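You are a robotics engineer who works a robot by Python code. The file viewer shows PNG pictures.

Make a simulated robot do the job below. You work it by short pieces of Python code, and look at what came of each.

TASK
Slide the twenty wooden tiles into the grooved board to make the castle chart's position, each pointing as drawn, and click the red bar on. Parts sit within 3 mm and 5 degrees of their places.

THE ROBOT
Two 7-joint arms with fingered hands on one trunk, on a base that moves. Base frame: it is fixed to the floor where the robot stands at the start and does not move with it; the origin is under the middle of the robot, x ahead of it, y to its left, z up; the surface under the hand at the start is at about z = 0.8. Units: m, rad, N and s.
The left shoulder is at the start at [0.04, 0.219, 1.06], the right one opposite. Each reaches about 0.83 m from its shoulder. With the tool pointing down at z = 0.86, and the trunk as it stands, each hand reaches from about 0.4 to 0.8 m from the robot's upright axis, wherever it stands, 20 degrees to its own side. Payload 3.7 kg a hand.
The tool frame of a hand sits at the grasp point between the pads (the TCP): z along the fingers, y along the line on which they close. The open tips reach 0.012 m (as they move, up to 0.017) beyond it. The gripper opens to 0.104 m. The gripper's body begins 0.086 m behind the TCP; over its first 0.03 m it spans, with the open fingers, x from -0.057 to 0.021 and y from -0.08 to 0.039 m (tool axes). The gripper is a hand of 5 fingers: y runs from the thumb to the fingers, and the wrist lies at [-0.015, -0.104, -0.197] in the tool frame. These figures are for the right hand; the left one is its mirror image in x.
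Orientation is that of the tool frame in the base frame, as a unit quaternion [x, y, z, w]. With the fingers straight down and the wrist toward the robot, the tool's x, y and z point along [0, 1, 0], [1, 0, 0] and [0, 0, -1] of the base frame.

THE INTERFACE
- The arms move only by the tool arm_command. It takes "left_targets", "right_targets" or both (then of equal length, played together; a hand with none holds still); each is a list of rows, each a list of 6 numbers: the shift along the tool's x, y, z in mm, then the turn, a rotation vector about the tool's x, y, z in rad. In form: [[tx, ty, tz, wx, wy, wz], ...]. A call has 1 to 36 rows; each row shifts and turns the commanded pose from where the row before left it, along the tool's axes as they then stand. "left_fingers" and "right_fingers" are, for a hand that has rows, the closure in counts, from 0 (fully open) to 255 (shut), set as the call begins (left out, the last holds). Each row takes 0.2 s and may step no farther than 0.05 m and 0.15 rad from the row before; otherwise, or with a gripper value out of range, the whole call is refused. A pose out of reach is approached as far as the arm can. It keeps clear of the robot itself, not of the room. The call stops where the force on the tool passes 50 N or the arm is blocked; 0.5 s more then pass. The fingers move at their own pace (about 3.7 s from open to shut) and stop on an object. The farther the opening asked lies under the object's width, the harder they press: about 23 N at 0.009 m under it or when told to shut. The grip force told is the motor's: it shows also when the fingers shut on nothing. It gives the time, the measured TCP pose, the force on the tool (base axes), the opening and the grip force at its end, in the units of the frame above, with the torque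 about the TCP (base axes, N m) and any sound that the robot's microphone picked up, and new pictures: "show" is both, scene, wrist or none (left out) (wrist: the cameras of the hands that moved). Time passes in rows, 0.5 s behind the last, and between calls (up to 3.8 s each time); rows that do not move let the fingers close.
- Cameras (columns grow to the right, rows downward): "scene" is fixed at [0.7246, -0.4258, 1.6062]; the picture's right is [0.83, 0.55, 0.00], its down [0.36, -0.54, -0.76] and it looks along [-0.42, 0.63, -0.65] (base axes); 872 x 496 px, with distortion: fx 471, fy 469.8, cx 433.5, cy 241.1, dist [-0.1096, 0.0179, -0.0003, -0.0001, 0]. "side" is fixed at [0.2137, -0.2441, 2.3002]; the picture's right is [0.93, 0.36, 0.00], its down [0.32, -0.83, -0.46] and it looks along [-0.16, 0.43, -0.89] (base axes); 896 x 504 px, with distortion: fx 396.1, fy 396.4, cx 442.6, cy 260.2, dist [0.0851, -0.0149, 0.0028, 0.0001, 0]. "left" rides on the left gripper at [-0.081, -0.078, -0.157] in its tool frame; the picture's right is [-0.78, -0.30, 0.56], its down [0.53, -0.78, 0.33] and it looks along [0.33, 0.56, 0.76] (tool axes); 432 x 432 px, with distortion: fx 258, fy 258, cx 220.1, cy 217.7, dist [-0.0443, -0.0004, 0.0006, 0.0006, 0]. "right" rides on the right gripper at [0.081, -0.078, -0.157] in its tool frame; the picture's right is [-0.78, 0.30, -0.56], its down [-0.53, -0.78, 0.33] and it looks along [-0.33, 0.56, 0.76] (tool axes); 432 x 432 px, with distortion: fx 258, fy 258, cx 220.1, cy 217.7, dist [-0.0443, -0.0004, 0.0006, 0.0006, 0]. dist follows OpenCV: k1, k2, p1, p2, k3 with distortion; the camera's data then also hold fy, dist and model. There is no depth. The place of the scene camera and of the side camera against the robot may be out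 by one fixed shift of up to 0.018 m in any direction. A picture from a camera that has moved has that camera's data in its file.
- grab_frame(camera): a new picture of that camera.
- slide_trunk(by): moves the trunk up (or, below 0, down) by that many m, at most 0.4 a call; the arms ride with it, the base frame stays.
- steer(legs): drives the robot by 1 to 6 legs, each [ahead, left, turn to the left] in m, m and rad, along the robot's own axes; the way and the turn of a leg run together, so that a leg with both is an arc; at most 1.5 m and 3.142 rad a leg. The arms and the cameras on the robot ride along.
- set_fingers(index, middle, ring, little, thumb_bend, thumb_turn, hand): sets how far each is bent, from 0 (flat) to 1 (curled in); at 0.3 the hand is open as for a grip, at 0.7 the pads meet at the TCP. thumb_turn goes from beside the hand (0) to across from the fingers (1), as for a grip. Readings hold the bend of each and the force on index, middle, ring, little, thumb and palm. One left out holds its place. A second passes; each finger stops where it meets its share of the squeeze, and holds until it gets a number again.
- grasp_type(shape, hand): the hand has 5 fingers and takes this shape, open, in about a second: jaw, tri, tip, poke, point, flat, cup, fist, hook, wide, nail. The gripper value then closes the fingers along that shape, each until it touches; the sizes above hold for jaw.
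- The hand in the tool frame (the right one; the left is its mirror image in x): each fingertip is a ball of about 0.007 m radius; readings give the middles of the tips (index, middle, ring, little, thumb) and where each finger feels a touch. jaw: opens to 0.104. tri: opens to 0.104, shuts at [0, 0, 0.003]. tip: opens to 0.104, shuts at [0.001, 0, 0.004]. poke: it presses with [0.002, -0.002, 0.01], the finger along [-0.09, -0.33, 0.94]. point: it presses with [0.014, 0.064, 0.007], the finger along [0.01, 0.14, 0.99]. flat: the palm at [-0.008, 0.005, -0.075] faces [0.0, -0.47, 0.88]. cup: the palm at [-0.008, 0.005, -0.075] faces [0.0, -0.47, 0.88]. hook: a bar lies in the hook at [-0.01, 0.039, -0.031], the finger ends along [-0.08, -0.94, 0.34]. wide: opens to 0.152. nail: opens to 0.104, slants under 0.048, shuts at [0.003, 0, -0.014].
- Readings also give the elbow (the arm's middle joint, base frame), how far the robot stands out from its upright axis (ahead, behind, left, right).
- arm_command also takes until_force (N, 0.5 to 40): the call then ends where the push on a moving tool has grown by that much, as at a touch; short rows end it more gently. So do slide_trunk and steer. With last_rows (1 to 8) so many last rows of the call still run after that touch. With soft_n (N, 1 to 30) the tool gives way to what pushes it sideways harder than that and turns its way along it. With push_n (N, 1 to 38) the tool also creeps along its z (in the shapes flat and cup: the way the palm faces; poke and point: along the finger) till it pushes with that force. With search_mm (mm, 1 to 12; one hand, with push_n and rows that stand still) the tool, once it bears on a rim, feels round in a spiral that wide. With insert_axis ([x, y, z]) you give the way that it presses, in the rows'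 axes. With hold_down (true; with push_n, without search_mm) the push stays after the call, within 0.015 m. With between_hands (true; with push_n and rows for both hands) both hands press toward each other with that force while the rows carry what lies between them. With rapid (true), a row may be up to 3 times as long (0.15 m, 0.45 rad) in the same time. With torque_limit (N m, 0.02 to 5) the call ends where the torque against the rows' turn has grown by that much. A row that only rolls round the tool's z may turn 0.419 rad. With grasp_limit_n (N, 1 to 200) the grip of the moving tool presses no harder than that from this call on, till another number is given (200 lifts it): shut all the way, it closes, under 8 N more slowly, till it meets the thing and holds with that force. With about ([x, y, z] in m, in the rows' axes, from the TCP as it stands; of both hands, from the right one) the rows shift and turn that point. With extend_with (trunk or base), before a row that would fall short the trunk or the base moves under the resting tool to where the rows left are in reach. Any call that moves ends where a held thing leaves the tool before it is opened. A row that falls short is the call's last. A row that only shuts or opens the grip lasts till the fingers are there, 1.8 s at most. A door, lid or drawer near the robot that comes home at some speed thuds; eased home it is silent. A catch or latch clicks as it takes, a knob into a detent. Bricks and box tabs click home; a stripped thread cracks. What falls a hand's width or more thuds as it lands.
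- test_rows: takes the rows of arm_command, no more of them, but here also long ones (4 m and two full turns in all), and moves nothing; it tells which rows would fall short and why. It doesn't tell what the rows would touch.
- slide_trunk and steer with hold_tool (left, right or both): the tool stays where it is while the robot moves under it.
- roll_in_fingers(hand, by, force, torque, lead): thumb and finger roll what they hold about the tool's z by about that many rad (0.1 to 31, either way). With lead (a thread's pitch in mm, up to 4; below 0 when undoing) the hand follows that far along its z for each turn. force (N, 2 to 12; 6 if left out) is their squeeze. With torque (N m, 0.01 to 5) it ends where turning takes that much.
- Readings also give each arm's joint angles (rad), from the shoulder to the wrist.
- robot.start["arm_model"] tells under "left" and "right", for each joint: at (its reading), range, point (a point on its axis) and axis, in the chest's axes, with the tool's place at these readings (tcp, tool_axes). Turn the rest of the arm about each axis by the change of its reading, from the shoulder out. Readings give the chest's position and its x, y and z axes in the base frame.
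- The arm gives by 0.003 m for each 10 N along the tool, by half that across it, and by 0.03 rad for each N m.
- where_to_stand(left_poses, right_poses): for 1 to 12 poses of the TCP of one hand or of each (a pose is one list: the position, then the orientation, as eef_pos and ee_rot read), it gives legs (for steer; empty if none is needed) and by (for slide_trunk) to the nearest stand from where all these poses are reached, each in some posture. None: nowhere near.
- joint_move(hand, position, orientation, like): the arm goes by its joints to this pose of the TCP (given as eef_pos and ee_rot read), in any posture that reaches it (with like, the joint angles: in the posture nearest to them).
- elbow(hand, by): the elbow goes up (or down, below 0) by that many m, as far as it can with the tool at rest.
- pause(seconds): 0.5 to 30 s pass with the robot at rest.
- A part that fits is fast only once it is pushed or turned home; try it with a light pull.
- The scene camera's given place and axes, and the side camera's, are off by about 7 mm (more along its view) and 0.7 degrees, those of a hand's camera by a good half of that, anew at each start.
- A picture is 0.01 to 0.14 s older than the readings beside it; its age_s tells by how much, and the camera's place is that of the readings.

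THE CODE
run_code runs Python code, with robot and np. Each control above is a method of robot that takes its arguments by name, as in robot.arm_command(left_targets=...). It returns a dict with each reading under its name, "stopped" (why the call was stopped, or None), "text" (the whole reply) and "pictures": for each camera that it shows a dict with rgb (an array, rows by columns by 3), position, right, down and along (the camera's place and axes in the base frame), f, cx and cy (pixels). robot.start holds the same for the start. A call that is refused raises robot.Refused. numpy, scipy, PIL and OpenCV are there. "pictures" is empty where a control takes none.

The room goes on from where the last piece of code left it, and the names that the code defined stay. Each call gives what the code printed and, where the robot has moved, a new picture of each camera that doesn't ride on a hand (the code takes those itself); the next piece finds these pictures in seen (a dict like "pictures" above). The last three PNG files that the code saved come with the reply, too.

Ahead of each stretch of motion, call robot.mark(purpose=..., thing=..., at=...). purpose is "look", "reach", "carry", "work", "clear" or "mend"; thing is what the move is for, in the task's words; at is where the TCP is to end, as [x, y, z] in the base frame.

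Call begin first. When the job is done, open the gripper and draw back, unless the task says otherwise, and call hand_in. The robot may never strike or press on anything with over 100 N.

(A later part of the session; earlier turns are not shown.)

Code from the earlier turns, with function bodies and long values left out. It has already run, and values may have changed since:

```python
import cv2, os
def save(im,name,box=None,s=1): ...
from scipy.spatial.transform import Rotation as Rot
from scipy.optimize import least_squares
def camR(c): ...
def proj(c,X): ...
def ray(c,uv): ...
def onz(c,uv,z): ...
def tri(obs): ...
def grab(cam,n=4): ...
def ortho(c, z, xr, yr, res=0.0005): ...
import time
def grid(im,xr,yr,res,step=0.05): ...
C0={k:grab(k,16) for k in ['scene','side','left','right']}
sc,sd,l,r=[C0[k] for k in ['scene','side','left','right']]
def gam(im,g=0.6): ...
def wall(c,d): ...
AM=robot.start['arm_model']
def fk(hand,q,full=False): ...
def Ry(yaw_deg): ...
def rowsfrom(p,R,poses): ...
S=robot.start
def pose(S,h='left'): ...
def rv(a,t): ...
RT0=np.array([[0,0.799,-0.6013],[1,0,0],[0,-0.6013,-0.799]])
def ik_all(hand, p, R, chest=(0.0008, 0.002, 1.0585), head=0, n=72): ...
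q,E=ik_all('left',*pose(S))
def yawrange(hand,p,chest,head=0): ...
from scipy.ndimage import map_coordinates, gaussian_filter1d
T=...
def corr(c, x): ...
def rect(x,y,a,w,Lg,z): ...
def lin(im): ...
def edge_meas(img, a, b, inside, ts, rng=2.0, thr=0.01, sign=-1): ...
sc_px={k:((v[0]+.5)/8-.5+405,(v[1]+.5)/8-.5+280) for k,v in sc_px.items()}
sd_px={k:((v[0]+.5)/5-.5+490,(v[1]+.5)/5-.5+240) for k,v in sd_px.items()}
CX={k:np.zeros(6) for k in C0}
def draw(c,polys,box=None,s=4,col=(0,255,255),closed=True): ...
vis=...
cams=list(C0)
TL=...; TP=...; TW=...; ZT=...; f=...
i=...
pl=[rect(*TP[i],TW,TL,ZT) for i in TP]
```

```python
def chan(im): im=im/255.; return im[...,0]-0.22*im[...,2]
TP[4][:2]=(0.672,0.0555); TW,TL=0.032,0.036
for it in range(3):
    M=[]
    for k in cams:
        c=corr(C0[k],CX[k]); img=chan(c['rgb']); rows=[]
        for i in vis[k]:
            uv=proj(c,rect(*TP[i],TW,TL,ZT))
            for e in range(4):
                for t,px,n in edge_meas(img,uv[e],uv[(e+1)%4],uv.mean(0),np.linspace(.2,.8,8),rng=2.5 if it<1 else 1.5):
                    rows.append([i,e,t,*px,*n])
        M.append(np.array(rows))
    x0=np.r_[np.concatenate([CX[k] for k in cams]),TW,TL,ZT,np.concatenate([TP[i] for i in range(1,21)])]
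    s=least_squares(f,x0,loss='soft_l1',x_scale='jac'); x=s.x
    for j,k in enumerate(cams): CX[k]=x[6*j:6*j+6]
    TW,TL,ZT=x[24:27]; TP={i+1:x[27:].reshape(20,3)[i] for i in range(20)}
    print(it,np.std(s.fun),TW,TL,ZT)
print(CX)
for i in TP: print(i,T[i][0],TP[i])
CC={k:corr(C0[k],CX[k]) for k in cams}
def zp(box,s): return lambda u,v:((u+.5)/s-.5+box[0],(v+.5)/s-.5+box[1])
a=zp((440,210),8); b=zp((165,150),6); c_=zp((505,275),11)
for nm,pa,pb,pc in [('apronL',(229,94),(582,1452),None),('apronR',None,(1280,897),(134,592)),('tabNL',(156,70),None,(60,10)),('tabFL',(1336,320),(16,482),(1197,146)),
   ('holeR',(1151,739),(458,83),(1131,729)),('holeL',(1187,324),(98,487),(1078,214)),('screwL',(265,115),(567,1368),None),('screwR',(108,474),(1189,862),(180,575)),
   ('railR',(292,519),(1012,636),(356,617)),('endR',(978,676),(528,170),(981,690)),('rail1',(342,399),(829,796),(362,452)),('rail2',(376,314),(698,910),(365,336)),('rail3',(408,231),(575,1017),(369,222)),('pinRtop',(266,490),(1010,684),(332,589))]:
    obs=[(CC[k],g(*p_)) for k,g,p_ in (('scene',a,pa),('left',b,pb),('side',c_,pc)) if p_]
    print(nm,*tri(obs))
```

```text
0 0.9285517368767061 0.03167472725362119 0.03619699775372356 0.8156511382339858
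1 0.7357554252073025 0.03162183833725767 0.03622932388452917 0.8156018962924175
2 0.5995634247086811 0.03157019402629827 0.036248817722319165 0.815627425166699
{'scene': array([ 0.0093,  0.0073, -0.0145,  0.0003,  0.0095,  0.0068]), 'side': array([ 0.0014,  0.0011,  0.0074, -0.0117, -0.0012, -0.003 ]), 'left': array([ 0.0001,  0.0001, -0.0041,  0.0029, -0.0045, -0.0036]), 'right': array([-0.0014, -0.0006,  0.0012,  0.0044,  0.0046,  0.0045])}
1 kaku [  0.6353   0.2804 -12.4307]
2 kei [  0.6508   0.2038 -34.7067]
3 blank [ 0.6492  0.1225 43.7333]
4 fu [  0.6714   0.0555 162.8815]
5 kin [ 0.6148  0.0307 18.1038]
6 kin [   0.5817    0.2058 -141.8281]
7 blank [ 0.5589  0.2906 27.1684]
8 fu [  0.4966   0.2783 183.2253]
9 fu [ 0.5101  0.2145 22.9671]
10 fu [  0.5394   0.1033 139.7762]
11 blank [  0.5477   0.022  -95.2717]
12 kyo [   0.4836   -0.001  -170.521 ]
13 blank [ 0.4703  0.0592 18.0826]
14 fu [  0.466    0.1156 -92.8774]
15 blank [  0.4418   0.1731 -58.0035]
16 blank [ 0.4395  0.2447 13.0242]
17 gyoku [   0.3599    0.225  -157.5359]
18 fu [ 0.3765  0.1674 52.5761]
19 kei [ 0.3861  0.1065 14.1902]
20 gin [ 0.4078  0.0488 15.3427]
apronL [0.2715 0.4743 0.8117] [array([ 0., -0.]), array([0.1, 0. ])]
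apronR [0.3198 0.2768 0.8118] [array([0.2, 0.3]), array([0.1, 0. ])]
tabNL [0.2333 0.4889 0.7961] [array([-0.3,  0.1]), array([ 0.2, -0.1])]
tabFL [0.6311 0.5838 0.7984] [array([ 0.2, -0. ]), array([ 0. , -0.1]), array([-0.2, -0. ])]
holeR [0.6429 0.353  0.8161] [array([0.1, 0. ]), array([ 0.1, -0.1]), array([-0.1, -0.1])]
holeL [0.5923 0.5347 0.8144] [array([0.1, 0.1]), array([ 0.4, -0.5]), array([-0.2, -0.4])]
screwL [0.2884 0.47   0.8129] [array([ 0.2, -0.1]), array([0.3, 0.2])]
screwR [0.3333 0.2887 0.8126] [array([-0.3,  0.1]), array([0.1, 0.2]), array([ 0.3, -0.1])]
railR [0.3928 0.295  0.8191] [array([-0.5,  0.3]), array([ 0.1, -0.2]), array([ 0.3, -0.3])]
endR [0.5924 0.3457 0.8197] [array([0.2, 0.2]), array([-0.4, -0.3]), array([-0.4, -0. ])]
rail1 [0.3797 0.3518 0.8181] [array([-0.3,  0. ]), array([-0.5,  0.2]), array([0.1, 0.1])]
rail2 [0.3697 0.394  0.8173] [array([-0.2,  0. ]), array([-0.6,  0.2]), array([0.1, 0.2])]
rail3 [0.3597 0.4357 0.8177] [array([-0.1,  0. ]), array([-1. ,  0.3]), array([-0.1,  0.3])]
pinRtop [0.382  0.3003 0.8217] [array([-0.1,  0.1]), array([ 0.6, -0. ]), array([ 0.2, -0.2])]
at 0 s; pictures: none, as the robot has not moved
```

```python
BA_=13.7
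# (tile, groove, pick yaw hint, flip)
plan=[(8,0,3,0),(16,0,13,0),(9,0,23,0),(12,0,9,1),(17,0,-157,0),
      (2,1,-35,1),(11,1,-95,0),(18,1,53,0),(20,1,15,0),(19,1,14,0),
      (13,2,18,0),(10,2,-40,1),(1,2,-12,0),(5,2,18,0),(15,2,-58,0),
      (4,3,-17,0),(14,3,-93,0),(6,3,38,1),(7,3,27,0),(3,3,44,0)]
def dist_rect(pt,i):
    x,y,a=TP[i]; a=np.radians(a); d=np.array(pt[:2])-[x,y]
    u=abs(d@[np.cos(a),np.sin(a)])-0.018; v=abs(d@[-np.sin(a),np.cos(a)])-0.019
    return np.hypot(max(u,0),max(v,0))
left=set(TP)
for i,g,yw,fl in plan:
    left.discard(i); a=np.radians(yw); u=np.array([np.cos(a),np.sin(a)])
    cl=[min([(round(dist_rect(TP[i][:2]+sg*u*0.031,j)*1000),j) for j in left]+[(99,0)]) for sg in (1,-1)]
    final=(TP[i][2]-yw+(-180 if fl else 0)+90)%360-90
    print(i,T[i][0],g,'rel dir %.0f'%final,cl,end='  ')
    for cz in (1.06,1.10,1.14,1.18,1.22):
        q,E=ik_all('left',(*TP[i][:2],0.817),Ry(yw),(0,0,cz)); ok=(q[:,5]<0)&(E[:,2]>0.92)&(q[:,1]<1.57)
        print('%2d(%.2f)'%(ok.sum(),q[0,3] if len(q) else 0),end=' ')
    print()
for p_,yw in [((0.325,0.45,0.83),14),((0.355,0.325,0.83),14),((0.30,0.31,0.83),14),((0.355,0.325,0.83),-166),((0.40,0.46,0.83),-166),((0.618,0.444,0.817),15)]:
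    for cz in (1.06,1.10,1.14,1.18,1.22):
        q,E=ik_all('left',p_,Ry(yw),(0,0,cz)); ok=(q[:,5]<0)&(E[:,2]>0.92)&(q[:,1]<1.57)
        print('%2d(%.2f)'%(ok.sum(),q[0,3] if len(q) else 0),end=' ')
    print(p_,yw)
```

```text
8 fu 0 rel dir 180 [(15, 7), (16, 16)]  12(2.00) 13(1.97) 15(1.93) 18(1.86) 26(1.78) 
16 blank 0 rel dir 0 [(31, 9), (32, 17)]  12(2.25) 13(2.22) 15(2.17) 17(2.10) 21(2.01) 
9 fu 0 rel dir -0 [(24, 6), (30, 15)]  14(1.96) 15(1.93) 18(1.88) 20(1.82) 28(1.74) 
12 kyo 0 rel dir 0 [(13, 11), (42, 13)]  20(1.82) 20(1.79) 21(1.74) 23(1.68) 32(1.60) 
17 gyoku 0 rel dir -1 [(44, 18), (47, 18)]  12(1.73) 12(1.70) 13(1.66) 15(1.59) 16(1.51) 
2 kei 1 rel dir 180 [(46, 3), (26, 6)]  30(1.11) 43(1.07) 49(1.01) 56(0.93) 56(0.81) 
11 blank 1 rel dir -0 [(61, 5), (26, 10)]  18(1.09) 30(1.05) 31(1.00) 31(0.91) 32(0.79) 
18 fu 1 rel dir -0 [(25, 15), (23, 19)]  10(2.27) 10(2.24) 10(2.19) 10(2.12) 13(2.03) 
20 gin 1 rel dir 0 [(14, 13), (43, 19)]  17(2.16) 18(2.13) 19(2.08) 21(2.01) 23(1.93) 
19 kei 1 rel dir 0 [(31, 14), (90, 14)]  15(2.34) 16(2.31) 18(2.25) 18(2.18) 23(2.09) 
13 blank 2 rel dir 0 [(32, 14), (49, 14)]  18(1.96) 19(1.93) 19(1.88) 21(1.82) 28(1.74) 
10 fu 2 rel dir -0 [(49, 5), (30, 14)]  16(1.70) 17(1.67) 19(1.62) 22(1.56) 34(1.48) 
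1 kaku 2 rel dir -0 [(82, 7), (22, 7)]  25(1.30) 30(1.27) 46(1.22) 51(1.15) 56(1.05) 
5 kin 2 rel dir 0 [(5, 4), (67, 4)]  21(1.26) 24(1.23) 30(1.18) 30(1.10) 30(1.00) 
15 blank 2 rel dir -0 [(13, 14), (69, 14)]  13(1.99) 14(1.96) 16(1.91) 18(1.85) 28(1.77) 
4 fu 3 rel dir 180 [(72, 3), (33, 3)]  23(1.02) 33(0.99) 34(0.92) 34(0.83) 35(0.70) 
14 fu 3 rel dir 0 [(99, 0), (99, 0)]  15(1.62) 17(1.59) 19(1.55) 23(1.48) 31(1.40) 
6 kin 3 rel dir 0 [(61, 7), (79, 7)]  17(1.58) 18(1.55) 21(1.50) 30(1.44) 33(1.36) 
7 blank 3 rel dir 0 [(99, 0), (99, 0)]  14(1.74) 16(1.71) 18(1.66) 24(1.60) 34(1.52) 
3 blank 3 rel dir -0 [(99, 0), (99, 0)]  24(1.04) 32(1.00) 33(0.94) 32(0.85) 32(0.72) 
27(2.29) 31(2.26) 37(2.22) 36(2.15) 42(2.07) (0.325, 0.45, 0.83) 14
 0(0.00)  9(2.46) 12(2.40) 15(2.33) 21(2.24) (0.355, 0.325, 0.83) 14
 0(0.00)  0(0.00)  0(0.00)  0(0.00) 24(2.39) (0.3, 0.31, 0.83) 14
11(1.68) 12(1.65) 12(1.61) 15(1.56) 16(1.48) (0.355, 0.325, 0.83) -166
15(1.17) 20(1.14) 22(1.09) 23(1.02) 24(0.92) (0.4, 0.46, 0.83) -166
38(1.22) 45(1.19) 56(1.14) 56(1.06) 56(0.96) (0.618, 0.444, 0.817) 15
at 0 s; pictures: none, as the robot has not moved
```

```python
plan=[(8,0,3,0),(13,0,18,0),(9,0,23,0),(12,0,9,1),(17,0,-157,0),
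      (2,1,-35,1),(11,1,-95,0),(18,1,53,0),(20,1,15,0),(19,1,14,0),
      (16,2,13,0),(10,2,-40,1),(1,2,-12,0),(6,2,38,1),(15,2,-58,0),
      (4,3,-17,0),(14,3,-93,0),(5,3,18,0),(7,3,27,0),(3,3,44,0)]
print(S['left_eef_pos'],S['left_ee_rot'])
robot.mark(purpose='reach',thing='wooden tile (pawn)',at=[0.36,0.353,1.035])
S=robot.slide_trunk(by=0.15,hold_tool='left'); print(S['text'])
S=robot.grasp_type(shape='tip',hand='left'); print(S['text'])
l1=grab('left'); save(l1['rgb'],'a.png',s=2); print(l1['position'],camR(l1))
```

```text
[0.3598, 0.3532, 1.0349] [0.707, 0.707, 0.0, 0.001]
time_s: 4.3
left_eef_pos: [0.3601, 0.3532, 1.0344]
left_ee_rot: [0.707, 0.707, -0.001, 0.001]
left_contact_force: [0.2, -0.1, -0.1]
left_wrist_torque: [-0.02, 0.03, -0.01]
left_width: 0.1035
left_grasp_force: 0.1
left_shape: jaw
left_bend: [0.3, 0.3, 0.3, 0.3, 0.3, 0.97]
left_finger forces: [0.1, 0.0, 0.0, 0.1, 0.0, 0.1]
left_fingertips: [[-0.006, 0.0569, 0.0032], [0.0116, 0.0587, 0.0037], [0.0275, 0.0596, 0.0], [0.0435, 0.057, -0.019], [0.0001, -0.0589, 0.0019]]
left_joint angles: [0.648, 1.813, -0.649, 2.391, 1.244, -0.958, 0.841]
left_elbow: [0.0151, 0.5292, 1.2692]
right_eef_pos: [0.4257, 0.0226, 1.179]
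right_ee_rot: [0.707, 0.707, -0.002, -0.001]
right_contact_force: [-1.1, 0.1, 0.0]
right_wrist_torque: [0.01, 0.0, -0.01]
right_width: 0.1037
right_grasp_force: 0.0
right_shape: jaw
right_bend: [0.3, 0.3, 0.3, 0.3, 0.3, 0.97]
right_finger forces: [0.0, 0.0, 0.1, 0.1, 0.0, 0.0]
right_fingertips: [[0.0055, 0.0582, 0.0035], [-0.0109, 0.0592, 0.0036], [-0.028, 0.0592, -0.0001], [-0.0422, 0.0567, -0.0195], [0.0004, -0.0594, 0.0025]]
right_joint angles: [1.84, 0.241, -1.274, 1.861, -1.874, 1.857, -1.62]
right_elbow: [0.3409, -0.2753, 1.2984]
trunk travel left (down, up): [-0.447, 0.024]
robot x, y, heading: [0.0, -0.0018, 0.001]
stands out: [0.502, 0.31, 0.605, 0.335]
chest position: [0.0007, 0.0027, 1.2088]
chest axes: [[1.0, 0.0, -0.0015], [0.0, 1.0, -0.0018], [0.0015, 0.0018, 1.0]]
time_s: 5.2
left_eef_pos: [0.3602, 0.3535, 1.0349]
left_ee_rot: [0.707, 0.708, -0.001, 0.0]
left_contact_force: [0.1, 0.9, -0.6]
left_wrist_torque: [0.0, -0.03, -0.01]
left_width: 0.1031
left_grasp_force: 0.1
left_shape: tip
left_bend: [0.31, 0.92, 0.92, 0.92, 0.3, 0.97]
left_finger forces: [0.1, 0.0, 0.0, 0.0, 0.0, 0.1]
left_fingertips: [[-0.0012, 0.0577, 0.0032], [0.0092, -0.0025, -0.0446], [0.0257, -0.007, -0.051], [0.0373, -0.0099, -0.0562], [0.0001, -0.0589, 0.0019]]
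left_joint angles: [0.649, 1.813, -0.648, 2.391, 1.244, -0.96, 0.843]
left_elbow: [0.0151, 0.5292, 1.2692]
right_eef_pos: [0.4257, 0.0227, 1.1793]
right_ee_rot: [0.707, 0.707, -0.002, -0.001]
right_contact_force: [0.1, 0.1, 0.6]
right_wrist_torque: [0.01, 0.02, -0.02]
right_width: 0.1037
right_grasp_force: 0.1
right_shape: jaw
right_bend: [0.3, 0.3, 0.3, 0.3, 0.3, 0.97]
right_finger forces: [0.1, 0.0, 0.1, 0.0, 0.1, 0.0]
right_fingertips: [[0.0055, 0.0582, 0.0035], [-0.0109, 0.0592, 0.0036], [-0.028, 0.0592, -0.0001], [-0.0422, 0.0567, -0.0195], [0.0004, -0.0594, 0.0025]]
right_joint angles: [1.84, 0.239, -1.274, 1.861, -1.874, 1.857, -1.621]
right_elbow: [0.341, -0.2743, 1.2963]
trunk travel left (down, up): [-0.447, 0.024]
robot x, y, heading: [0.0, -0.0018, 0.001]
stands out: [0.502, 0.31, 0.605, 0.334]
chest position: [0.0007, 0.0027, 1.2088]
chest axes: [[1.0, 0.0, -0.0014], [0.0, 1.0, -0.0018], [0.0014, 0.0018, 1.0]]
[0.2835 0.2715 1.1925] [[-0.2962 -0.7777 -0.5546]
 [-0.7772  0.5337 -0.3334]
 [ 0.5552  0.3323 -0.7625]]
at 5 s; pictures: scene, side, a.png
```

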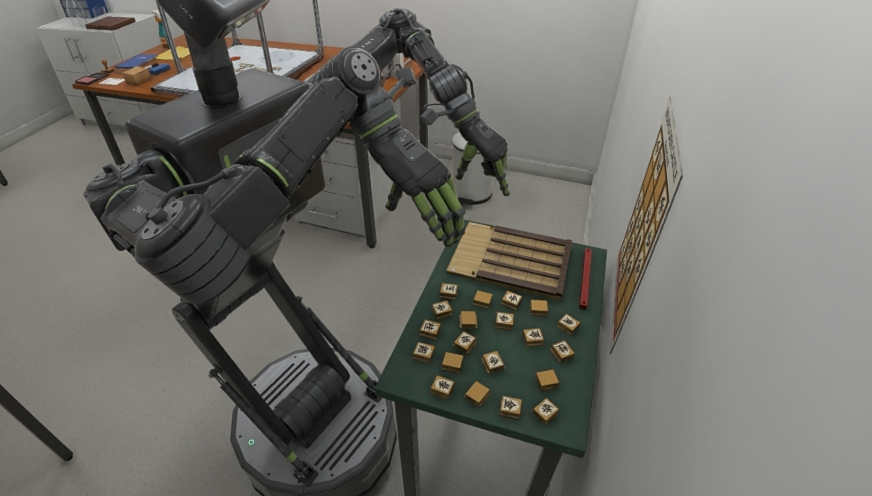

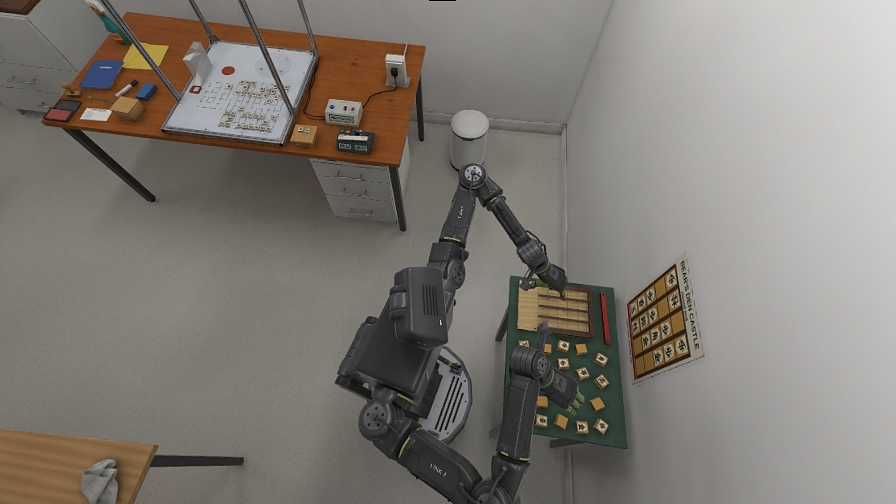

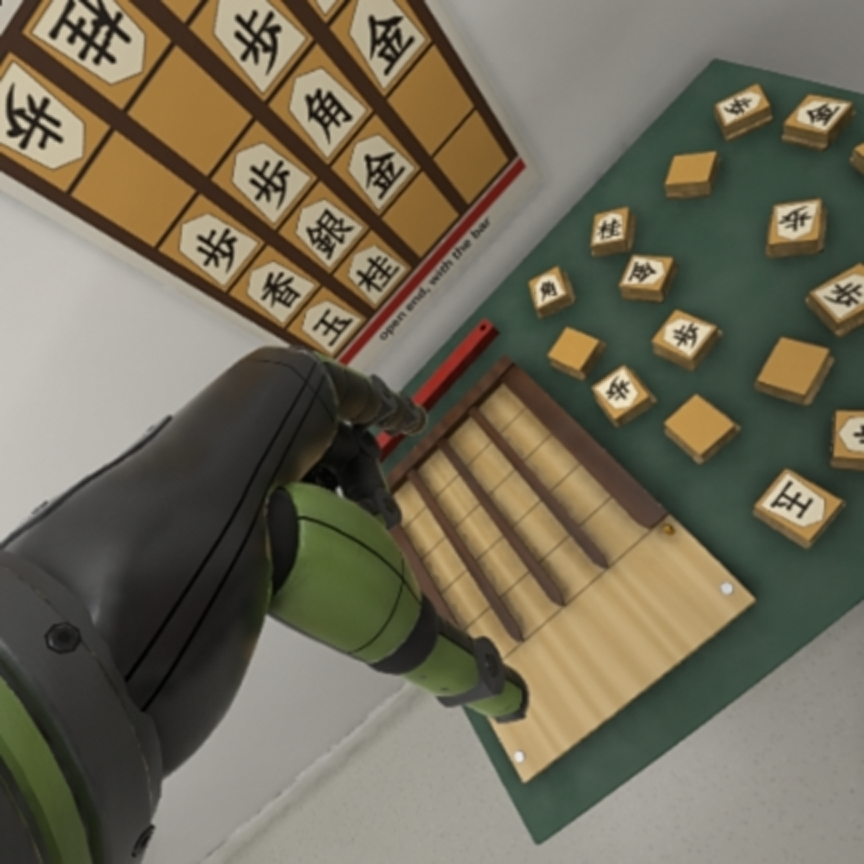

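```python
B0=np.array([0.3675,0.3930]); BAng=13.7; ZF=0.8115; PITCH=0.0432
def bw(u,v,z):
    a=np.radians(BAng); return np.array([B0[0]+u*np.cos(a)-v*np.sin(a),B0[1]+u*np.sin(a)+v*np.cos(a),z])
def gv(g): return (1.5-g)*PITCH
def yaw_of(R,ref=0):
    y=np.degrees(np.arctan2(R[1,1],R[0,1])); return (y-ref+180)%360-180+ref
def dense(wps,n=3):
    out=[]
    for (p0,y0),(p1,y1) in zip(wps[:-1],wps[1:]):
        k=max(1,int(abs(y1-y0)/60)+1)
        for t in np.linspace(0,1,k+1)[1:]: out.append((np.array(p0)*(1-t)+np.array(p1)*t,Ry(y0*(1-t)+y1*t)))
    return out
def testplan(items):
    p,R=pose(S)
    for i,g,yw,fl in items:
        py=BAng-180*fl
        w=[(p,yaw_of(R,-60)),((*TP[i][:2],0.87),yw),((*TP[i][:2],0.817),yw),((*TP[i][:2],0.86),yw),(bw(-0.03,gv(g),0.85),py),(bw(-0.03,gv(g),0.829),py),(bw(0.03,gv(g),0.829),py)]
        t=robot.test_rows(left_targets=rowsfrom(p,R,dense(w))); print(i,t['text'].split('\n')[0][:200])
testplan(plan)
p,R=pose(S,'right'); print(robot.test_rows(right_targets=rowsfrom(p,R,[((0.38,-0.28,1.10),Ry(0))]))['text'])
C1={k:grab(k,8) for k in ['scene','side','right']}; C1['left']=l1
save(C1['right']['rgb'],'a.png',s=2)
```

```text
8 every row is in reach
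13 every row is in reach
9 every row is in reach
12 every row is in reach
17 every row is in reach
2 every row is in reach
11 every row is in reach
18 every row is in reach
20 every row is in reach
19 every row is in reach
16 every row is in reach
10 every row is in reach
1 every row is in reach
6 every row is in reach
15 every row is in reach
4 every row is in reach
14 every row is in reach
5 every row is in reach
7 every row is in reach
3 every row is in reach
every row is in reach
right fingertips at the last pose, as now bent (base frame): [[0.437, -0.275, 1.099], [0.438, -0.292, 1.098], [0.438, -0.309, 1.102], [0.436, -0.324, 1.121], [0.32, -0.281, 1.1]]
at 5 s; pictures: scene, side, a.png
```

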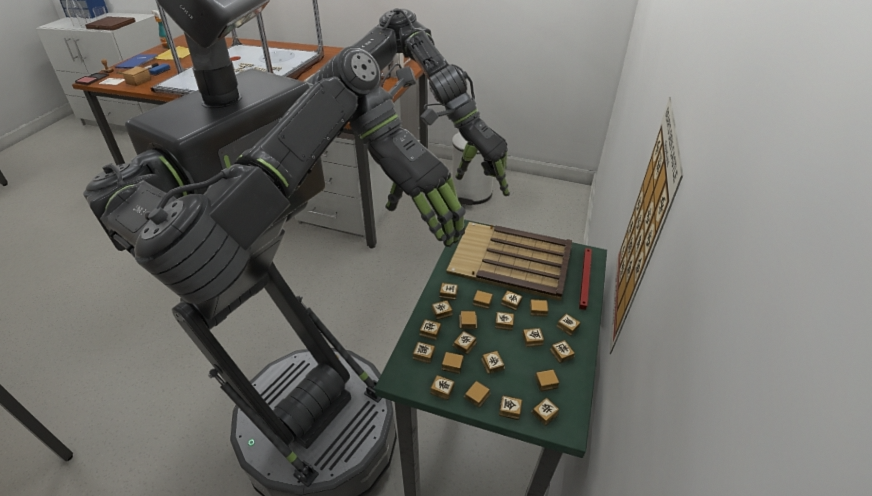

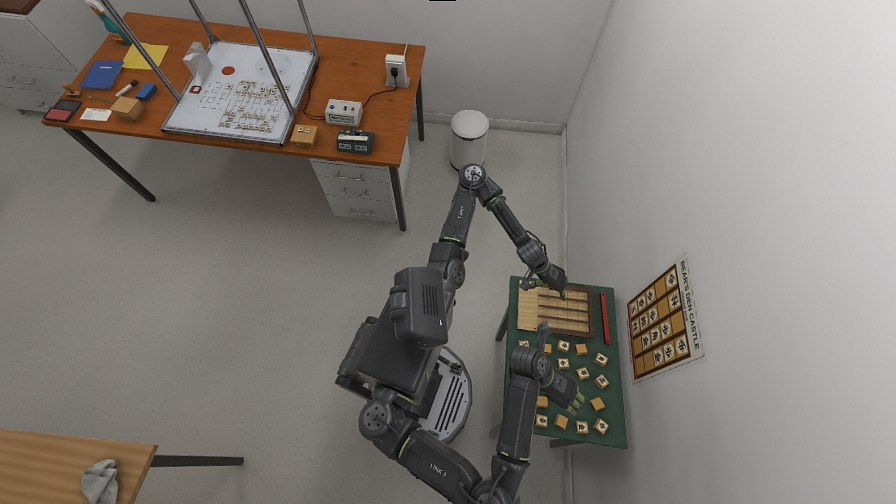

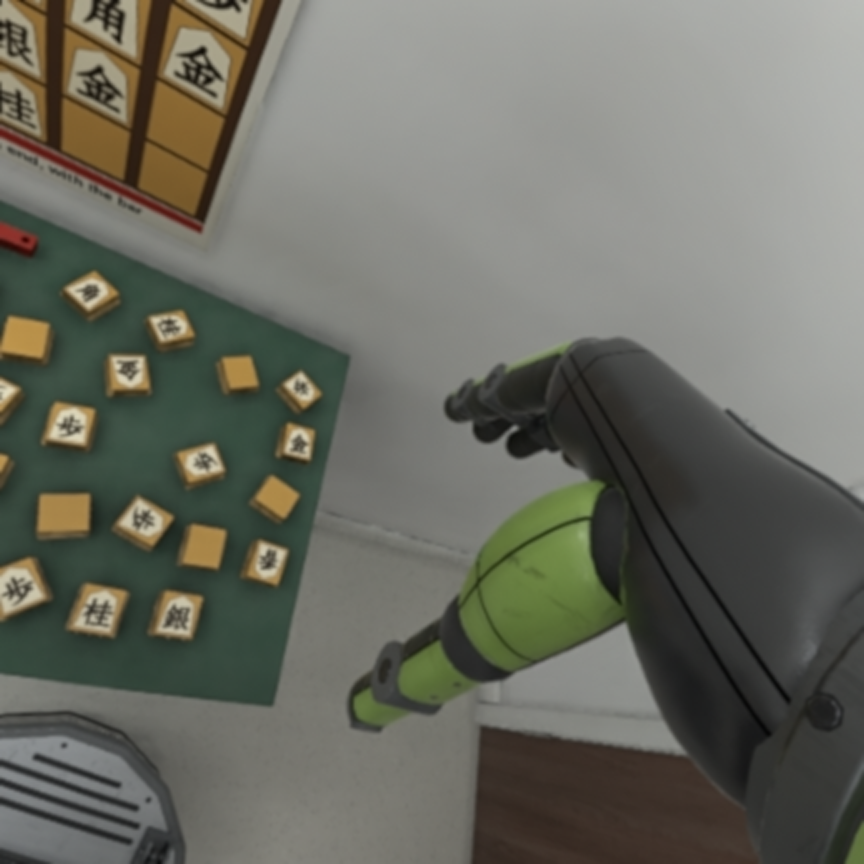

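```python
LOG=[]
def smooth_path(wps,blend=0.02,v=0.04,w=0.14,acc=0.34):
    # wps: list of [x,y,z,yaw]; corners are rounded; returns samples (one per row)
    W=np.array(wps,float); sc_=np.array([1,1,1,np.radians(1)*v/w]); Q=W*sc_
    pts=[Q[0]]
    for i in range(1,len(Q)-1):
        a,b,c=Q[i-1],Q[i],Q[i+1]; la=np.linalg.norm(b-a); lc=np.linalg.norm(c-b)
        ra=min(blend,la*(0.95 if i==1 else 0.5)); rc=min(blend,lc*(0.95 if i==len(Q)-2 else 0.5))
        p0=b+(a-b)/la*ra; p2=b+(c-b)/lc*rc
        pts+=list(np.linspace(pts[-1],p0,30)[1:])
        for t in np.linspace(0,1,20)[1:]: pts.append((1-t)**2*p0+2*t*(1-t)*b+t*t*p2)
    pts+=list(np.linspace(pts[-1],Q[-1],30)[1:]); pts=np.array(pts)
    d=np.diff(pts,axis=0); s=np.r_[0,np.cumsum(np.maximum(np.linalg.norm(d[:,:3],axis=1),abs(d[:,3]))+1e-12)]/v
    n=1
    while True:
        k=np.arange(n); st=np.minimum(1,np.minimum((k+1)*acc,(n-k)*acc*0.8))
        if st.sum()>=s[-1]: break
        n+=1
    ss=np.cumsum(st)/st.sum()*s[-1]
    return np.stack([np.interp(ss,s,pts[:,j]) for j in range(4)],1)/sc_
YAW=0.
def mkrows(wps,p,R,**kw):
    y0=yaw_of(R,YAW); sm=smooth_path([[*p,y0]]+[list(w) for w in wps],**kw)
    e=Rot.from_matrix(R@Ry(y0).T).as_rotvec(); n=len(sm)
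    return rowsfrom(p,R,[(s_[:3],Rot.from_rotvec(e*(1-(k+1)/n)).as_matrix()@Ry(s_[3])) for k,s_ in enumerate(sm)])
def brief(S):
    p,R=pose(S)
    print('t=%.1f'%S['time_s'],'p',p,'yaw %.1f'%yaw_of(R,YAW),'tilt',np.round(R[:2,2],3),'F',S['left_contact_force'],'w',S['left_width'],'g',S['left_grasp_force'],'ff',S['left_finger forces'][0],S['left_finger forces'][4],'stop',S['stopped'],[(k,S[k]) for k in S if k not in robot.start and 'touch' not in k])
def run(rows,target=None,**kw):
    global S,YAW
    S=robot.arm_command(left_targets=rows,**kw)
    YAW=yaw_of(pose(S)[1],target[3] if target is not None else YAW)
    LOG.append((target,rows,{k:v for k,v in S.items() if k!='pictures'})); brief(S); return S
p,R=pose(S); tg=[*TP[8][:2],0.86,TP[8][2]-180]
rows=mkrows([[*TP[8][:2],0.89,tg[3]],tg],p,R,v=0.03)
pr,Rr=pose(S,'right'); n=len(rows); ss=(1-np.cos(np.pi*np.arange(1,n+1)/n))/2
rr=rowsfrom(pr,Rr,[(pr+(np.array([0.38,-0.28,1.10])-pr)*s_,Rr) for s_ in ss]); print(n,np.abs(rr).max())
robot.mark(purpose='reach',thing='wooden tile (pawn)',at=[float(tg[0]),float(tg[1]),0.817])
run(rows,tg,right_targets=rr,left_fingers=142); print(S['text'])
VIEWS=[]
def look(tag=''):
    c=grab('left',3); c['S']=S; c['tag']=tag; c['loose']=set(LOOSE); VIEWS.append(c); return c
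LOOSE=set(TP)
c=look('hover8')
save(draw(corr(c,CX['left']),[rect(*TP[i],TW,TL,ZT) for i in LOOSE],None,3),'a.png')
```

```text
11 43.062676404512146
t=8.6 p [0.4964 0.2765 0.863 ] yaw 3.0 tilt [0.001 0.007] F [0.1, 0.7, 1.0] w 0.0451 g 0.0 ff 0.0 0.1 stop None [("left joints allow a turn about the tool's z of", [3.491, -2.269]), ("right joints allow a turn about the tool's z of", [5.411, -0.524])]
time_s: 8.6
left_eef_pos: [0.4964, 0.2765, 0.863]
left_ee_rot: [0.688, 0.725, 0.003, -0.002]
left_contact_force: [0.1, 0.7, 1.0]
left_wrist_torque: [0.01, 0.05, 0.03]
left_width: 0.0451
left_grasp_force: 0.0
left_shape: tip
left_bend: [0.52, 0.93, 0.95, 0.96, 0.53, 1.0]
left_finger forces: [0.0, 0.0, 0.1, 0.0, 0.1, 0.0]
left_fingertips: [[-0.0001, 0.0299, 0.0036], [0.0086, -0.0049, -0.0473], [0.0252, -0.0068, -0.0557], [0.0364, -0.0082, -0.0622], [0.0003, -0.0313, 0.0028]]
left_joint angles: [0.585, 0.946, -0.81, 1.909, 0.567, -1.187, 0.867]
left_elbow: [0.1615, 0.4676, 1.0542]
right_eef_pos: [0.3828, -0.2825, 1.1033]
right_ee_rot: [0.707, 0.707, -0.002, -0.001]
right_contact_force: [0.7, -0.5, -0.4]
right_wrist_torque: [0.01, 0.03, 0.02]
right_width: 0.1037
right_grasp_force: 0.0
right_shape: jaw
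right_bend: [0.3, 0.3, 0.3, 0.3, 0.3, 0.97]
right_finger forces: [0.0, 0.0, 0.1, 0.1, 0.1, 0.0]
right_fingertips: [[0.0055, 0.0582, 0.0035], [-0.0109, 0.0592, 0.0036], [-0.028, 0.0592, -0.0001], [-0.0422, 0.0567, -0.0195], [0.0004, -0.0594, 0.0025]]
right_joint angles: [1.696, 1.398, -1.307, 2.381, -1.813, 1.463, -2.157]
right_elbow: [0.1179, -0.53, 1.2256]
left joints allow a turn about the tool's z of: [3.491, -2.269]
right joints allow a turn about the tool's z of: [5.411, -0.524]
trunk travel left (down, up): [-0.447, 0.024]
robot x, y, heading: [0.0, -0.0018, 0.001]
stands out: [0.549, 0.309, 0.546, 0.596]
chest position: [0.0017, 0.0001, 1.2094]
chest axes: [[1.0, 0.0, -0.0014], [0.0, 1.0, 0.0002], [0.0014, -0.0002, 1.0]]
at 9 s; pictures: scene, side, a.png
```

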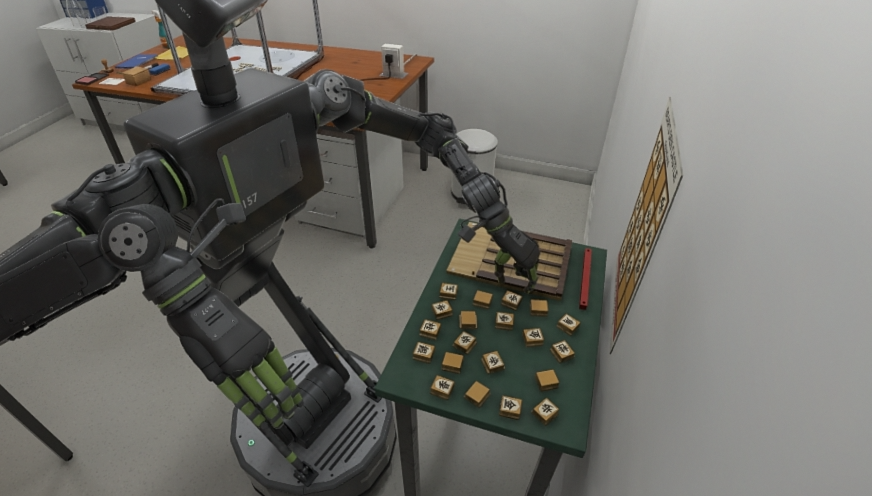

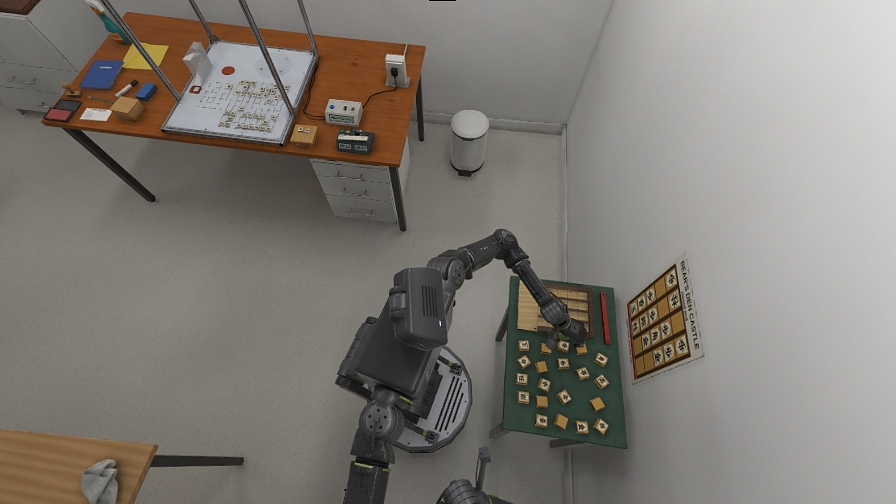

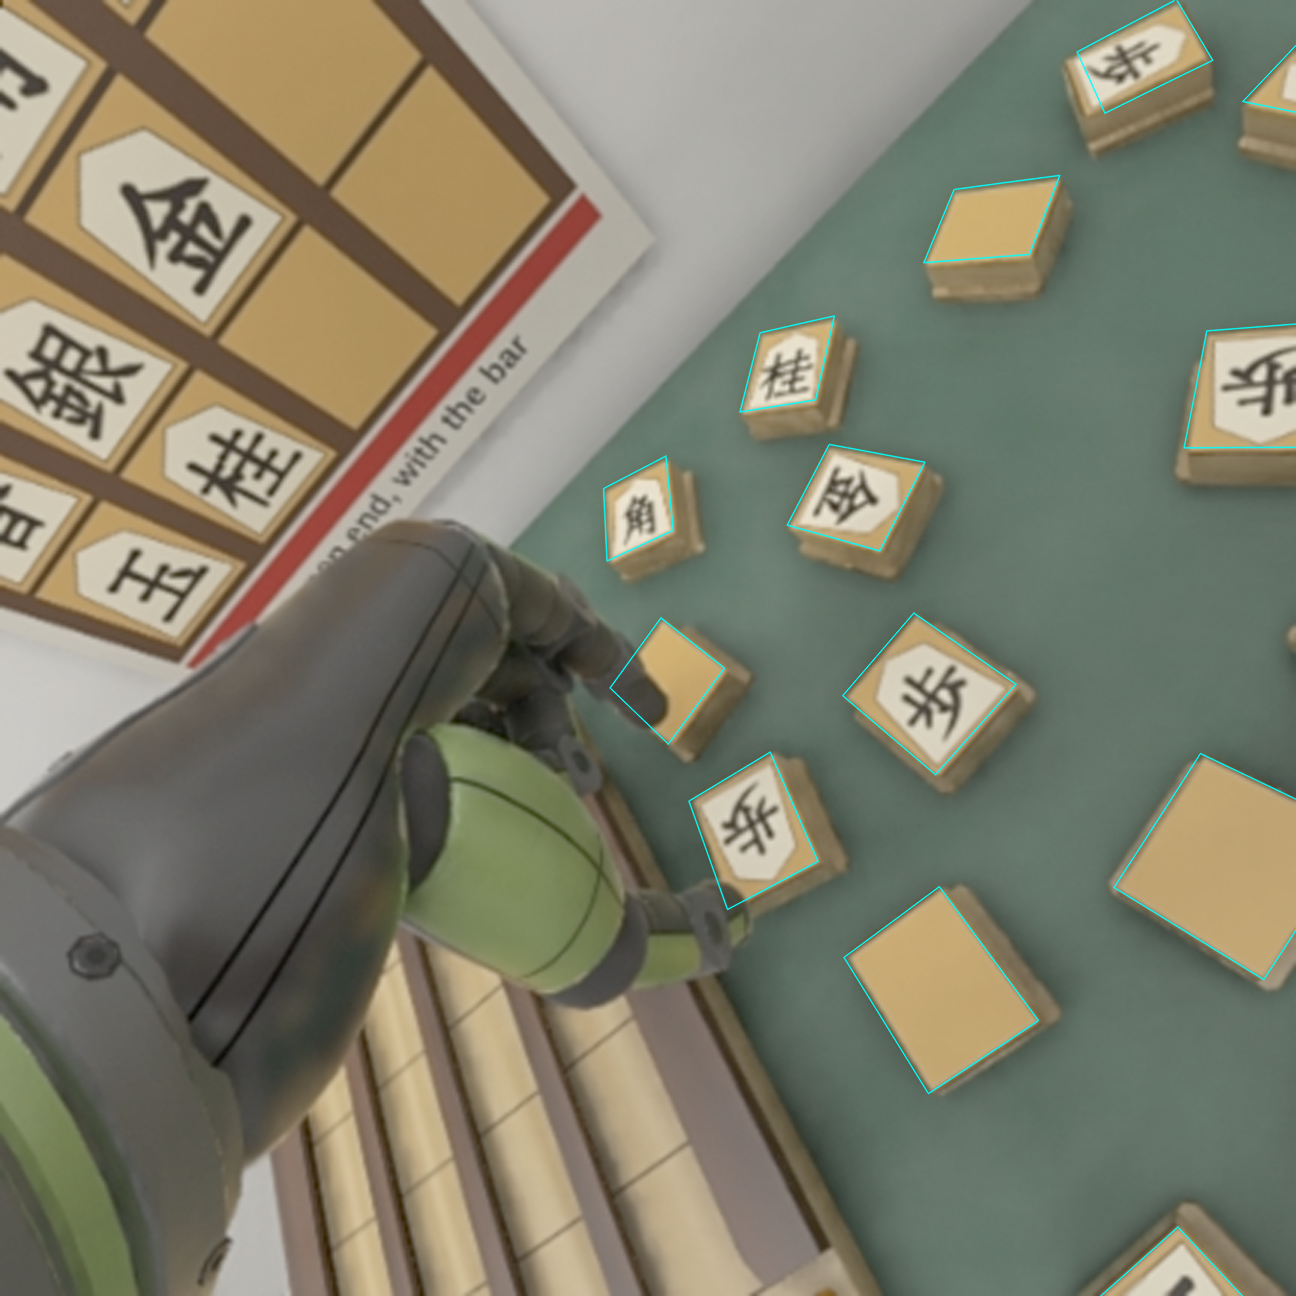

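```python
HM=np.zeros((432,432),np.uint8)
cv2.fillPoly(HM,[np.array([(0,268),(85,202),(125,168),(160,168),(202,193),(230,232),(222,249),(207,250),(212,288),(257,288),(257,322),(205,342),(165,337),(137,317),(112,362),(85,392),(83,432),(0,432)])],1)
HM0=np.zeros((432,432),np.uint8)
cv2.fillPoly(HM0,[np.array([(0,268),(85,202),(125,168),(160,168),(222,195),(220,220),(200,235),(215,290),(268,330),(268,365),(240,368),(165,337),(137,317),(112,362),(85,392),(83,432),(0,432)])],1)
BP=dict(x=0.3675,y=0.393,a=13.7,zf=0.8115,hr=0.007,pitch=0.0432,rw=0.0095,cell=0.0362,apr=0.074,hw=0.1016)
def bpt(b,u,v,h):
    a=np.radians(b['a']); return np.array([b['x']+u*np.cos(a)-v*np.sin(a),b['y']+u*np.sin(a)+v*np.cos(a),b['zf']+h])
def board_feats(b):
    F=[] # A,B,inside,type
    for g in range(4):
        v=(1.5-g)*b['pitch']
        for k in range(5): F.append((bpt(b,k*b['cell'],v-0.011,0),bpt(b,k*b['cell'],v+0.011,0),bpt(b,k*b['cell']+.01,v,0),0))
        for sg in (1,-1):
            e=v+sg*(b['pitch']-b['rw'])/2
            F.append((bpt(b,0.018,e,b['hr']),bpt(b,0.17,e,b['hr']),bpt(b,0.1,e+sg*0.005,b['hr']),1))
    F.append((bpt(b,-b['apr'],-0.09,0),bpt(b,-b['apr'],0.09,0),bpt(b,0,0,0),2))
    for sg in (1,-1): F.append((bpt(b,-b['apr']+0.004,sg*b['hw'],0),bpt(b,-0.018,sg*b['hw'],0),bpt(b,-0.04,0,0),2))
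    return F
def ridge_meas(img,a,b,ts,rng=2.0):
    d=(b-a)/np.linalg.norm(b-a); n=np.array([-d[1],d[0]]); ss=np.arange(-rng-1,rng+1.01,0.1); out=[]
    for t in ts:
        p0=a+(b-a)*t; pts=p0+ss[:,None]*n
        if pts.min()<1 or pts[:,0].max()>img.shape[1]-2 or pts[:,1].max()>img.shape[0]-2: continue
        v=map_coordinates(img,[pts[:,1],pts[:,0]],order=3,prefilter=False)
        g=v[:-20]+v[20:]-2*v[10:-10]; i=np.argmax(g)
        if g[i]>0.012 and 0<i<len(g)-1: out.append((t,p0+ss[i+10]*n,n))
    return out
def seg_meas(c,img,A,B,I,typ,ts,rng,mask):
    out=[]
    for t in ts:
        X=A+(B-A)*t; uv=proj(c,np.array([X-(B-A)*0.01,X+(B-A)*0.01,X+(I-(A+B)/2)*0.2]))
        if uv.min()<2 or uv[:,0].max()>img.shape[1]-3 or uv[:,1].max()>img.shape[0]-3: continue
        if mask is not None and mask[int(uv[0,1]),int(uv[0,0])]: continue
        m=ridge_meas(img,uv[0],uv[1],[.5],rng) if typ==0 else edge_meas(img,uv[0],uv[1],uv[2],[.5],rng,thr=0.02,sign=1 if typ==1 else -1)
        if m: out.append((t,m[0][1],m[0][2]))
    return out
def measure(c,tiles,board,mask,rng):
    img=chan(c['rgb']); rows=[]
    for i in tiles:
        Rr=rect(*TP[i],TW,TL,ZT)
        for e in range(4):
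            for t,px,n in seg_meas(c,img,Rr[e],Rr[(e+1)%4],Rr.mean(0),2,np.linspace(.15,.85,8),rng,mask): rows.append([(i-1)*4+e,t,*px,*n])
    if board:
        for j,(A,B,I,typ) in enumerate(board_feats(BP)):
            if typ==1 and (c['position']-(A+B)/2)@(I-(A+B)/2-((I-(A+B)/2)@(B-A))*(B-A)/((B-A)@(B-A)))<0: continue
            for t,px,n in seg_meas(c,img,A,B,I,typ,np.linspace(0,1,5 if typ==0 else 14),rng,mask): rows.append([80+j,t,*px,*n])
    return np.array(rows).reshape(-1,6)
def allsegs(tp,w,L_,z,b):
    Rr=np.array([rect(*tp[i],w,L_,z) for i in range(20)]); F=board_feats(b)
    return np.vstack([Rr.reshape(80,3),[f_[0] for f_ in F]]),np.vstack([np.roll(Rr,-1,1).reshape(80,3),[f_[1] for f_ in F]])
sd2=grab('side',8)
OBS=[dict(k='scene',c=C1['scene'],tiles=list(TP),board=True,mask=None),dict(k='side',c=sd2,tiles=[i for i in TP if i not in(7,8,16)],board=False,mask=None),
     dict(k='left',c=C0['left'],tiles=list(TP),board=True,mask=HM0),dict(k='left',c=C1['left'],tiles=list(TP),board=True,mask=HM0),
     dict(k='right',c=C0['right'],tiles=list(TP),board=False,mask=None),dict(k='right',c=C1['right'],tiles=list(TP),board=False,mask=None),
     dict(k='left',c=VIEWS[0],tiles=list(TP),board=True,mask=HM)]
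TP[4][:2]=(0.675,0.0555)
def ocam(o): return corr(o['c'],CX[o['k']]+o.setdefault('d',np.zeros(6)))
def bundle(rngs=(2.5,1.5),only_new=False):
    global TW,TL,ZT,TP,BP,B0,BAng,ZF,PITCH
    bk=list(BP)
    for rng in rngs:
        for o in OBS:
            if not(only_new and o.get('done')): o['m']=measure(ocam(o),o['tiles'],o['board'],o['mask'],rng)
        def f(x):
            A,B=allsegs(x[27:87].reshape(20,3),*x[24:27],dict(zip(bk,x[87:97]))); res=[]
            for j,k in enumerate(cams):
                sg=(0.012,0.008) if k in('scene','side') else (0.0025,0.004)
                res+= [x[6*j:6*j+3]/sg[0],x[6*j+3:6*j+6]/sg[1]]
            for n,o in enumerate(OBS):
                j=cams.index(o['k']); d=x[97+6*n:103+6*n]; c=corr(o['c'],x[6*j:6*j+6]+d); m=o['m']; i=m[:,0].astype(int)
                X=A[i]*(1-m[:,1:2])+B[i]*m[:,1:2]
                r_=((proj(c,X)-m[:,2:4])*m[:,4:6]).sum(1); o['rms']=np.sqrt(np.mean(r_**2))
                res+=[np.sign(r_)*np.sqrt(np.log1p((r_/0.4)**2))*0.4/0.6,d[:3]/0.0005,d[3:]/0.001]
            return np.concatenate(res)
        x0=np.r_[np.concatenate([CX[k] for k in cams]),TW,TL,ZT,np.concatenate([TP[i] for i in range(1,21)]),[BP[k] for k in bk],np.concatenate([o['d'] for o in OBS])]
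        s=least_squares(f,x0,x_scale='jac',max_nfev=12); x=s.x
        for j,k in enumerate(cams): CX[k]=x[6*j:6*j+6]
        TW,TL,ZT=x[24:27]; TP={i+1:x[27:87].reshape(20,3)[i].copy() for i in range(20)}; BP=dict(zip(bk,x[87:97]))
        for n,o in enumerate(OBS): o['d']=x[97+6*n:103+6*n]
    B0=np.array([BP['x'],BP['y']]); BAng=BP['a']; ZF=BP['zf']; PITCH=BP['pitch']
    sig=np.sqrt(np.diag(np.linalg.pinv(s.jac.T@s.jac)))
    print('tile',TW,TL,ZT,'left',CX['left'],'+-',sig[12:18]); print({k:round(float(v),4) for k,v in BP.items()}); print([(len(o['m']),round(o['rms'],2)) for o in OBS])
t0=time.time(); bundle((3,2,1.5)); print(time.time()-t0); print(TP[8],TP[4])
def show(c,name,extra=[],box=None,s=3):
    save(draw(c,[rect(*TP[i],TW,TL,ZT) for i in LOOSE]+[np.array(f_[:2]) for f_ in board_feats(BP)]+extra,box,s),name)
def tipballs(S):
    p,R=pose(S); out=[]
    for k in (0,4):
        cc=p+R@np.array(S['left_fingertips'][k]); d=cc-(p+R@[-0.081,-0.078,-0.157]); d/=np.linalg.norm(d); e1=np.cross(d,[0,0,1]); e1/=np.linalg.norm(e1); e2=np.cross(d,e1)
        out.append(np.array([cc+0.007*(e1*np.cos(t)+e2*np.sin(t)) for t in np.linspace(0,6.28,16)]))
    return out
show(ocam(OBS[-1]),'a.png',tipballs(S)); show(ocam(OBS[3]),'b.png',box=(165,150,390,400),s=5)
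p,R=pose(S); print(VIEWS[0]['position']-R@[-0.081,-0.078,-0.157],p)
```

```text
tile 0.03146160687873265 0.03622749804281411 0.8136662919847397 left [-0.0006  0.0004 -0.0034  0.0005 -0.0026 -0.0025] +- [0.0018 0.0018 0.0018 0.0017 0.0014 0.0019]
{'x': 0.3687, 'y': 0.3947, 'a': 13.7564, 'zf': 0.8097, 'hr': 0.0074, 'pitch': 0.0429, 'rw': 0.0101, 'cell': 0.0382, 'apr': 0.0752, 'hw': 0.1018}
[(809, np.float64(0.2)), (534, np.float64(0.35)), (613, np.float64(0.16)), (612, np.float64(0.16)), (493, np.float64(0.21)), (509, np.float64(0.26)), (364, np.float64(0.25))]
12.09844970703125
[  0.4965   0.2789 182.9679] [  0.6753   0.0546 161.5176]
[0.4962 0.2755 0.8628] [0.4964 0.2765 0.863 ]
at 9 s; pictures: a.png, b.png
```

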